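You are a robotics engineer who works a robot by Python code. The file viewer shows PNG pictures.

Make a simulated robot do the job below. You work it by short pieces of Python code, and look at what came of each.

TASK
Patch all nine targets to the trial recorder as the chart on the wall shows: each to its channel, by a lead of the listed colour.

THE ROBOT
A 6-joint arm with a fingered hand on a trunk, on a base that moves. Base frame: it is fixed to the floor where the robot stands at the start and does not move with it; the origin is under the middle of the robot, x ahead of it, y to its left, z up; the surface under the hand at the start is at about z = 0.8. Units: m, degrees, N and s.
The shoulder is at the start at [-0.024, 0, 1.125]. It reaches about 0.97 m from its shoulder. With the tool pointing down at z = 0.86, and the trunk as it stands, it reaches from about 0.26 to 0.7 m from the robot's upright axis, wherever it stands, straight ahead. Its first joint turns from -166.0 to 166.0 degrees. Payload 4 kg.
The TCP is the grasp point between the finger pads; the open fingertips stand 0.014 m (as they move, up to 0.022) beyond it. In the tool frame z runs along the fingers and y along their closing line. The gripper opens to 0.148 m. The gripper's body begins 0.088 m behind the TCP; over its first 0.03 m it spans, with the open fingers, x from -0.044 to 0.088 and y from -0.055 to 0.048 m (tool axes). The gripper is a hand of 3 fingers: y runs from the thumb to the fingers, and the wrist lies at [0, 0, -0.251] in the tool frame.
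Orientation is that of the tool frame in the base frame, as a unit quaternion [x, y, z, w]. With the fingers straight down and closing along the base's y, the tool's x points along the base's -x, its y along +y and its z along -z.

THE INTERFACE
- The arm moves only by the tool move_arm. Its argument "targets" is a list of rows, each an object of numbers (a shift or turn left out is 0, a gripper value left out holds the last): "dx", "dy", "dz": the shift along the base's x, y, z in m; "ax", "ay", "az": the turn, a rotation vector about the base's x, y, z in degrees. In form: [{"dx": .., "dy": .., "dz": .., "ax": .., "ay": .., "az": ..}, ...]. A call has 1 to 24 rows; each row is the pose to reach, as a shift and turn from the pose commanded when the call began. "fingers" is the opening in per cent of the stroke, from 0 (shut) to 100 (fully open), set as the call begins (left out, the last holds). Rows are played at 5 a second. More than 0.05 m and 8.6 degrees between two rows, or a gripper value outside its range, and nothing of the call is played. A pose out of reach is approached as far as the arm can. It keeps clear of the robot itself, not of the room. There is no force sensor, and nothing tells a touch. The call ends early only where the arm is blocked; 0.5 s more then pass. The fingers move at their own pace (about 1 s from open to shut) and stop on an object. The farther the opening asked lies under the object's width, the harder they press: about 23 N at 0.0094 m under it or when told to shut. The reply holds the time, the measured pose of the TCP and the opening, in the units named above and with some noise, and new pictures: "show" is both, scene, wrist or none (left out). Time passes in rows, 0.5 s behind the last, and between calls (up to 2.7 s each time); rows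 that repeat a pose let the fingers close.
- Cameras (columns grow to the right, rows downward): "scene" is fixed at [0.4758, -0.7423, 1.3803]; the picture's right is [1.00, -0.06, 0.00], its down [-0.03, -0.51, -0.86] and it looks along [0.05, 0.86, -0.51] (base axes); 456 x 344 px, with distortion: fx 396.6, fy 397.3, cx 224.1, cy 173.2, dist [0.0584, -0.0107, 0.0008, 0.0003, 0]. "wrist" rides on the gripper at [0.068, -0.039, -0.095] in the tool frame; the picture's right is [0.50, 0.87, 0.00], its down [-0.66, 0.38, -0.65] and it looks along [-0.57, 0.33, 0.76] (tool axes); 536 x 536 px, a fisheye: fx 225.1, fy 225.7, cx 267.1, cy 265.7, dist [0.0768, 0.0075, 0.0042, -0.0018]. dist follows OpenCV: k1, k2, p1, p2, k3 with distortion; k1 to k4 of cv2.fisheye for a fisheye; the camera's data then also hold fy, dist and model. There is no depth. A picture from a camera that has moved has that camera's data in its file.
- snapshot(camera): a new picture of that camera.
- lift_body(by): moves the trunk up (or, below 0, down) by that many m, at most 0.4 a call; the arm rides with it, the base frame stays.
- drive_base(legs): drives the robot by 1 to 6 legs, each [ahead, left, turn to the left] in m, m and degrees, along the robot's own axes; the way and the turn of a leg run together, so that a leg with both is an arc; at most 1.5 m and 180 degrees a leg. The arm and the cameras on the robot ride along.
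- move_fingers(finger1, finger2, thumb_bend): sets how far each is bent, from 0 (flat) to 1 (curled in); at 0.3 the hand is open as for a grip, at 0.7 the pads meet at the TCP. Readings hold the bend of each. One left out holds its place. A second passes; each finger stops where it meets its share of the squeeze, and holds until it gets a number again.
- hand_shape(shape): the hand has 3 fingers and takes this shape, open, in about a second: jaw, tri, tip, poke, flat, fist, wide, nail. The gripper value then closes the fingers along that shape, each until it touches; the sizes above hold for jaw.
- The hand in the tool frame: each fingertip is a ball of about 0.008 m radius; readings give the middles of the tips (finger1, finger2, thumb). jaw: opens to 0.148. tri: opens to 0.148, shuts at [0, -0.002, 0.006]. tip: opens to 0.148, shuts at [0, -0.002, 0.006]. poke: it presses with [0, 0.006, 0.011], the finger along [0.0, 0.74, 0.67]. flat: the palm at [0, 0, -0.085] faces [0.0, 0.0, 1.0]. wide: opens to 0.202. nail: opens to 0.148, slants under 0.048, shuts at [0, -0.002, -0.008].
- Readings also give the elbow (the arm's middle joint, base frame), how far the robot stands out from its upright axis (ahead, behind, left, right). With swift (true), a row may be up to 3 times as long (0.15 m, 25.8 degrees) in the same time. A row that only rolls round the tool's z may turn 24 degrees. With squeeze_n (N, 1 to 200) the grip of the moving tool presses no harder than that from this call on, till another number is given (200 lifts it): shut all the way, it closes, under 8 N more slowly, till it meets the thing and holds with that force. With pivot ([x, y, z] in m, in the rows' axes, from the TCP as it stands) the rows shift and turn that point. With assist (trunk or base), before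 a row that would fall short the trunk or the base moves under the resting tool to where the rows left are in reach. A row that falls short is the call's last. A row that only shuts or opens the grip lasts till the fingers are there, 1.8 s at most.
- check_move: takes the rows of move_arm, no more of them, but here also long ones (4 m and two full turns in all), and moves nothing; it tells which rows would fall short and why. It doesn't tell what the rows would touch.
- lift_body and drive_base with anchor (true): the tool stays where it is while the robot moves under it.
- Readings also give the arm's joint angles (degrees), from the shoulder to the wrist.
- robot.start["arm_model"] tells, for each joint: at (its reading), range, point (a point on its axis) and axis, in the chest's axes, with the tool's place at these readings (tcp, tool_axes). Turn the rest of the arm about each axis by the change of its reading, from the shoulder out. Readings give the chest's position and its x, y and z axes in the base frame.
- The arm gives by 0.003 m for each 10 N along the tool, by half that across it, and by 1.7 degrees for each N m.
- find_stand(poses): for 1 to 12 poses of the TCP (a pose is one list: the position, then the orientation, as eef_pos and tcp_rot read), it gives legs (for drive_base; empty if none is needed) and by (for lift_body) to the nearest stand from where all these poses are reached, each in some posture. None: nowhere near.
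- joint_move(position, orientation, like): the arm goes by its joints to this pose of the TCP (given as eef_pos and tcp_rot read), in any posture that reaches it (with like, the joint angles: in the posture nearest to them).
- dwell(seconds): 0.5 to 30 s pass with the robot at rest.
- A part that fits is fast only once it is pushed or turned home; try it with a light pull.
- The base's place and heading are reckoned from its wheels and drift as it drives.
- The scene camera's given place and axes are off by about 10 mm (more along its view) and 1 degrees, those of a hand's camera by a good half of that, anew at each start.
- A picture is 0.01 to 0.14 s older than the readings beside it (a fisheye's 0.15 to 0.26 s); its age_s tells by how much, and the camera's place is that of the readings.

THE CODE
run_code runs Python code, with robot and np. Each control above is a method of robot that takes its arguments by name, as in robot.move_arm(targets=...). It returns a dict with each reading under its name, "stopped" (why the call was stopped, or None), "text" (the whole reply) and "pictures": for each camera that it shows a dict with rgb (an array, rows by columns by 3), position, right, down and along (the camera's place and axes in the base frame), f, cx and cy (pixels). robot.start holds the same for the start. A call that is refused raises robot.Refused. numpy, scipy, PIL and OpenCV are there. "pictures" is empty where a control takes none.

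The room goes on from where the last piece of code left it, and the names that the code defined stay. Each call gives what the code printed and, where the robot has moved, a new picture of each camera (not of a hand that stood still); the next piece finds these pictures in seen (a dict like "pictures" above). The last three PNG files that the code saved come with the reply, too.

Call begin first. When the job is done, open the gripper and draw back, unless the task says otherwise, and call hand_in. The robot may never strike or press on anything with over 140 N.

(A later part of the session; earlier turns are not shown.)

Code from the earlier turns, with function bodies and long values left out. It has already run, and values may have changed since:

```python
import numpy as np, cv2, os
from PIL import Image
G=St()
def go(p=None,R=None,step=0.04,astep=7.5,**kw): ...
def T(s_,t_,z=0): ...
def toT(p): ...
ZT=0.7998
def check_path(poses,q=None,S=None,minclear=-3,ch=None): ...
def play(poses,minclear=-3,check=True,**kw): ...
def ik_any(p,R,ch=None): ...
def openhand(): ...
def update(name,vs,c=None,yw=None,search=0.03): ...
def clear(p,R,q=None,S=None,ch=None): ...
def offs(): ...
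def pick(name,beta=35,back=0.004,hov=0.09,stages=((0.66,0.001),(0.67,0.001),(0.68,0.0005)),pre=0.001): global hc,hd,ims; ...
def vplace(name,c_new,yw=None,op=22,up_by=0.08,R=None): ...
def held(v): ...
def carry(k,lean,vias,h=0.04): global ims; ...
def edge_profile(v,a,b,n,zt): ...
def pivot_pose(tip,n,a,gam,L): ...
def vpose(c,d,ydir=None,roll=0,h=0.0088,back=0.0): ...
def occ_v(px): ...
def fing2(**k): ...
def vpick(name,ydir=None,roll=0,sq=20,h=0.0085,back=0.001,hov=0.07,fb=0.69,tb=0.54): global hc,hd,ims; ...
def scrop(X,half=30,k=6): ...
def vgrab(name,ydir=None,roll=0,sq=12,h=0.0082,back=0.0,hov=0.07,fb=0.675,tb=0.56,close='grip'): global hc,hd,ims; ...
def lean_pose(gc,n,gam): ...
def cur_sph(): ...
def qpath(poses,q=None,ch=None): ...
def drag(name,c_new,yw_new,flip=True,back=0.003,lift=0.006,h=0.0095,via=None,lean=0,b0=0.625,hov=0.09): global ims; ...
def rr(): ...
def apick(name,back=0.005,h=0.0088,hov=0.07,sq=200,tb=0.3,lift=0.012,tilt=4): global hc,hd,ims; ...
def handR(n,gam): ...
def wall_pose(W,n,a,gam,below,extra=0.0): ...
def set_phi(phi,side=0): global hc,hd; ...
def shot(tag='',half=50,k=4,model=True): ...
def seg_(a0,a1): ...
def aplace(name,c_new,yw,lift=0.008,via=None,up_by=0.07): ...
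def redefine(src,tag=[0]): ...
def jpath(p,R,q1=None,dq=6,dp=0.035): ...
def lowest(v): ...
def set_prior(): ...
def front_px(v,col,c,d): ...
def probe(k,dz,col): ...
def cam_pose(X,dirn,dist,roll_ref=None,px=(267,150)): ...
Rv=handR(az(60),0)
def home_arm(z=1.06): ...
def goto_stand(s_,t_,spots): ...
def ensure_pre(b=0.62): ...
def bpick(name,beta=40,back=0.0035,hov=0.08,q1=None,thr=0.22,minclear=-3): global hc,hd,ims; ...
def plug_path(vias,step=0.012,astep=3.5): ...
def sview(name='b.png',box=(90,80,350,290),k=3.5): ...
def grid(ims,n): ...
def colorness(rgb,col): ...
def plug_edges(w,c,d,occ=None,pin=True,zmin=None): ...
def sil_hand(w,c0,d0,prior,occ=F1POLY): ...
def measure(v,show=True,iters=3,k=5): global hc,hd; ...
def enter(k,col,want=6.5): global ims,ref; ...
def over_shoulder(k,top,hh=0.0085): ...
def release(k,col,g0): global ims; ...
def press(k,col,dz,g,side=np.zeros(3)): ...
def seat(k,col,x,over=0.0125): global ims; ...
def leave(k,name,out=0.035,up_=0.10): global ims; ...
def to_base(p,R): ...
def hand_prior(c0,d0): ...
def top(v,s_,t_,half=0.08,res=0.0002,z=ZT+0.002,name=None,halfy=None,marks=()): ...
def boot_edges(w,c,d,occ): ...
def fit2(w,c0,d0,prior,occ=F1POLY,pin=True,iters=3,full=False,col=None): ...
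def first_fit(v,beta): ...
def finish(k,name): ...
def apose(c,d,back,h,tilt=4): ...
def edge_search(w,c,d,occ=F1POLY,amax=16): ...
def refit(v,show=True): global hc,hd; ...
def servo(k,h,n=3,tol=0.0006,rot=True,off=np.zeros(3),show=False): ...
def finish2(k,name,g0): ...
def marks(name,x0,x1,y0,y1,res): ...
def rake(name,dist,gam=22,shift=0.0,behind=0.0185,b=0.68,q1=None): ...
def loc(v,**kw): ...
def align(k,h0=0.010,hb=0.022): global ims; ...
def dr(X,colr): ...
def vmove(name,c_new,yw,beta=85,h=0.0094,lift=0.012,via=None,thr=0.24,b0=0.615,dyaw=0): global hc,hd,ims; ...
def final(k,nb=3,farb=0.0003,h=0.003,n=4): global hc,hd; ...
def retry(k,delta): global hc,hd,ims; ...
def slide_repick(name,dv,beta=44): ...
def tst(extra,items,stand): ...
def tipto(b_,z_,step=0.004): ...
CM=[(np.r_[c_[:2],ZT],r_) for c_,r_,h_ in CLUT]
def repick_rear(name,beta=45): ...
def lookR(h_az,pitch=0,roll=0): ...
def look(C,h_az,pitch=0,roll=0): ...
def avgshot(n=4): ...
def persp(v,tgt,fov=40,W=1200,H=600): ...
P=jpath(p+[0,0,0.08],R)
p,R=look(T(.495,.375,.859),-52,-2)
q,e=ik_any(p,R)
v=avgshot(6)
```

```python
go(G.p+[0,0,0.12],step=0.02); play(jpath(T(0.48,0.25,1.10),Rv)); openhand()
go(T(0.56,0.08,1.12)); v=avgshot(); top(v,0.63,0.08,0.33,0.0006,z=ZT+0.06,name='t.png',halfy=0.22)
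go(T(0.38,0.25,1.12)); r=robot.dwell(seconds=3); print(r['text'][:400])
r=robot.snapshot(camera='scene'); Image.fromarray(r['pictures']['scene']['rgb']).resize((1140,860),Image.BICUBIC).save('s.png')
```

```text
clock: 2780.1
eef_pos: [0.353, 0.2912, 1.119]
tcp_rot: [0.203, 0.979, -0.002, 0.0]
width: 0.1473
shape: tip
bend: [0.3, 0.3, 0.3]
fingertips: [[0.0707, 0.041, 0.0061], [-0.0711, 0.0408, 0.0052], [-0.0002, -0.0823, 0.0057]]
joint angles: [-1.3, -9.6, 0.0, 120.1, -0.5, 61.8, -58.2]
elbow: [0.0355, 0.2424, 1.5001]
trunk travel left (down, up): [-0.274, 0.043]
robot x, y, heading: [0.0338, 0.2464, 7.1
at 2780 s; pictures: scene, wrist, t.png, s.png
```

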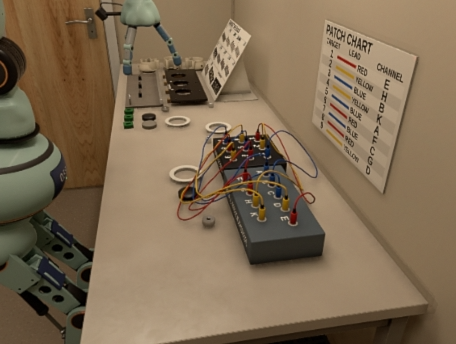

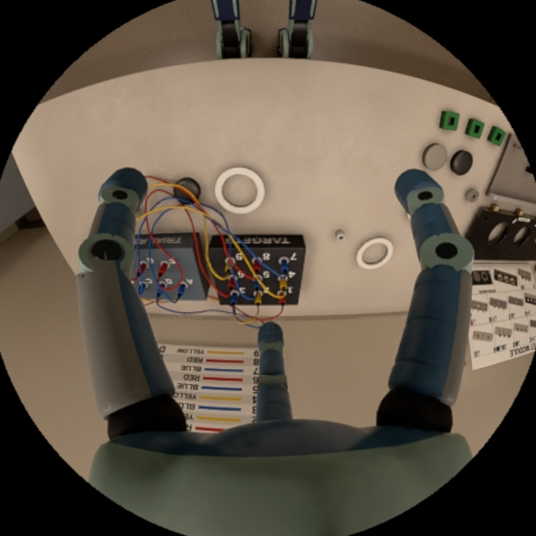

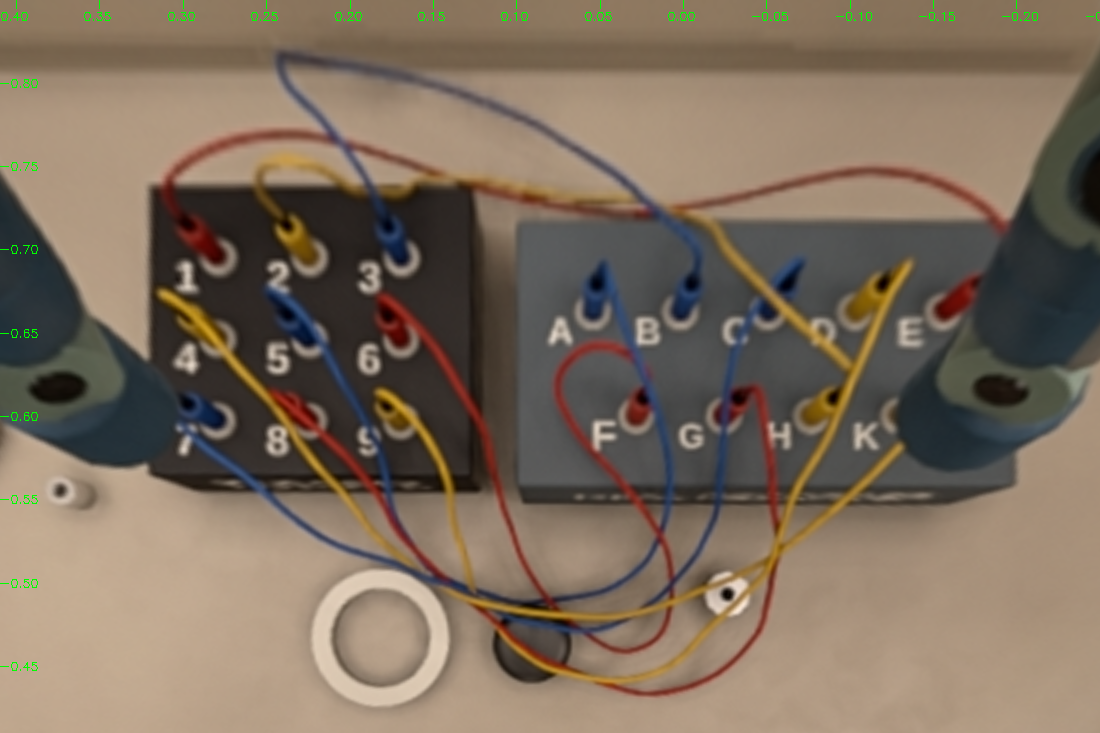

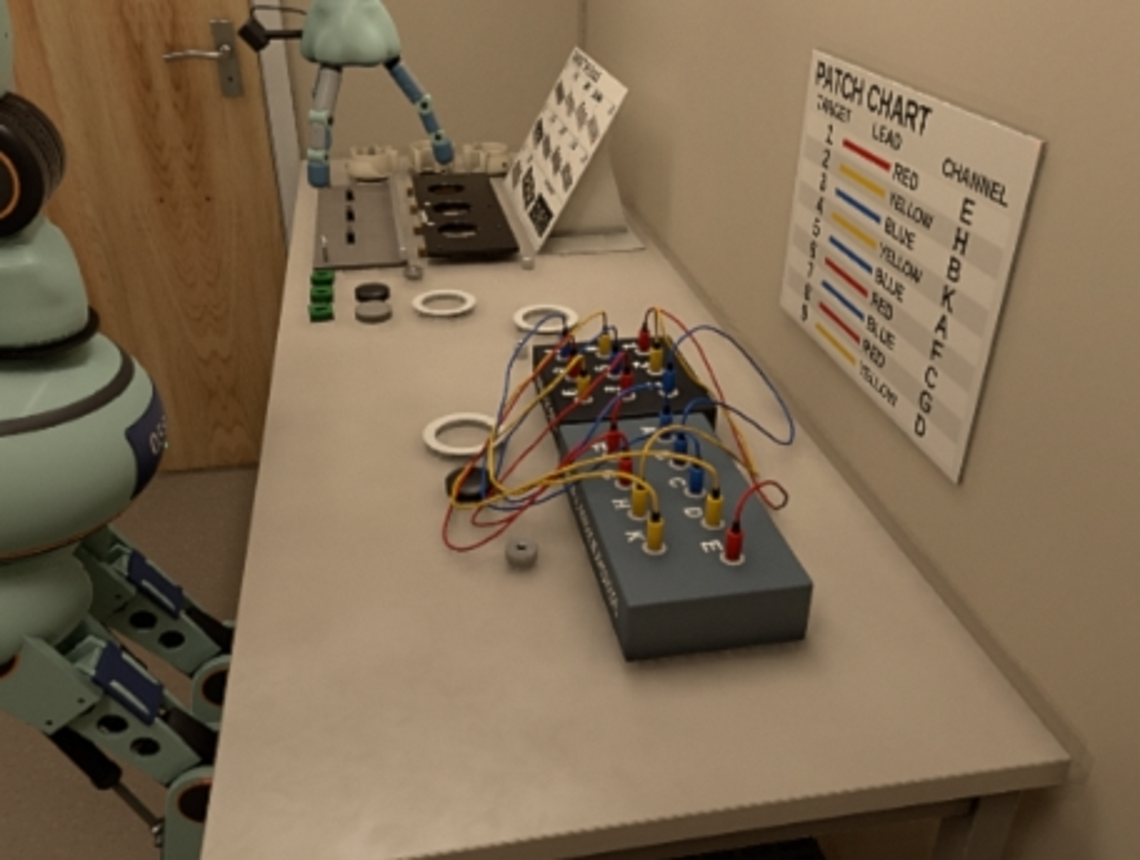

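Request:
hand_in()

```text
Handed in.
```

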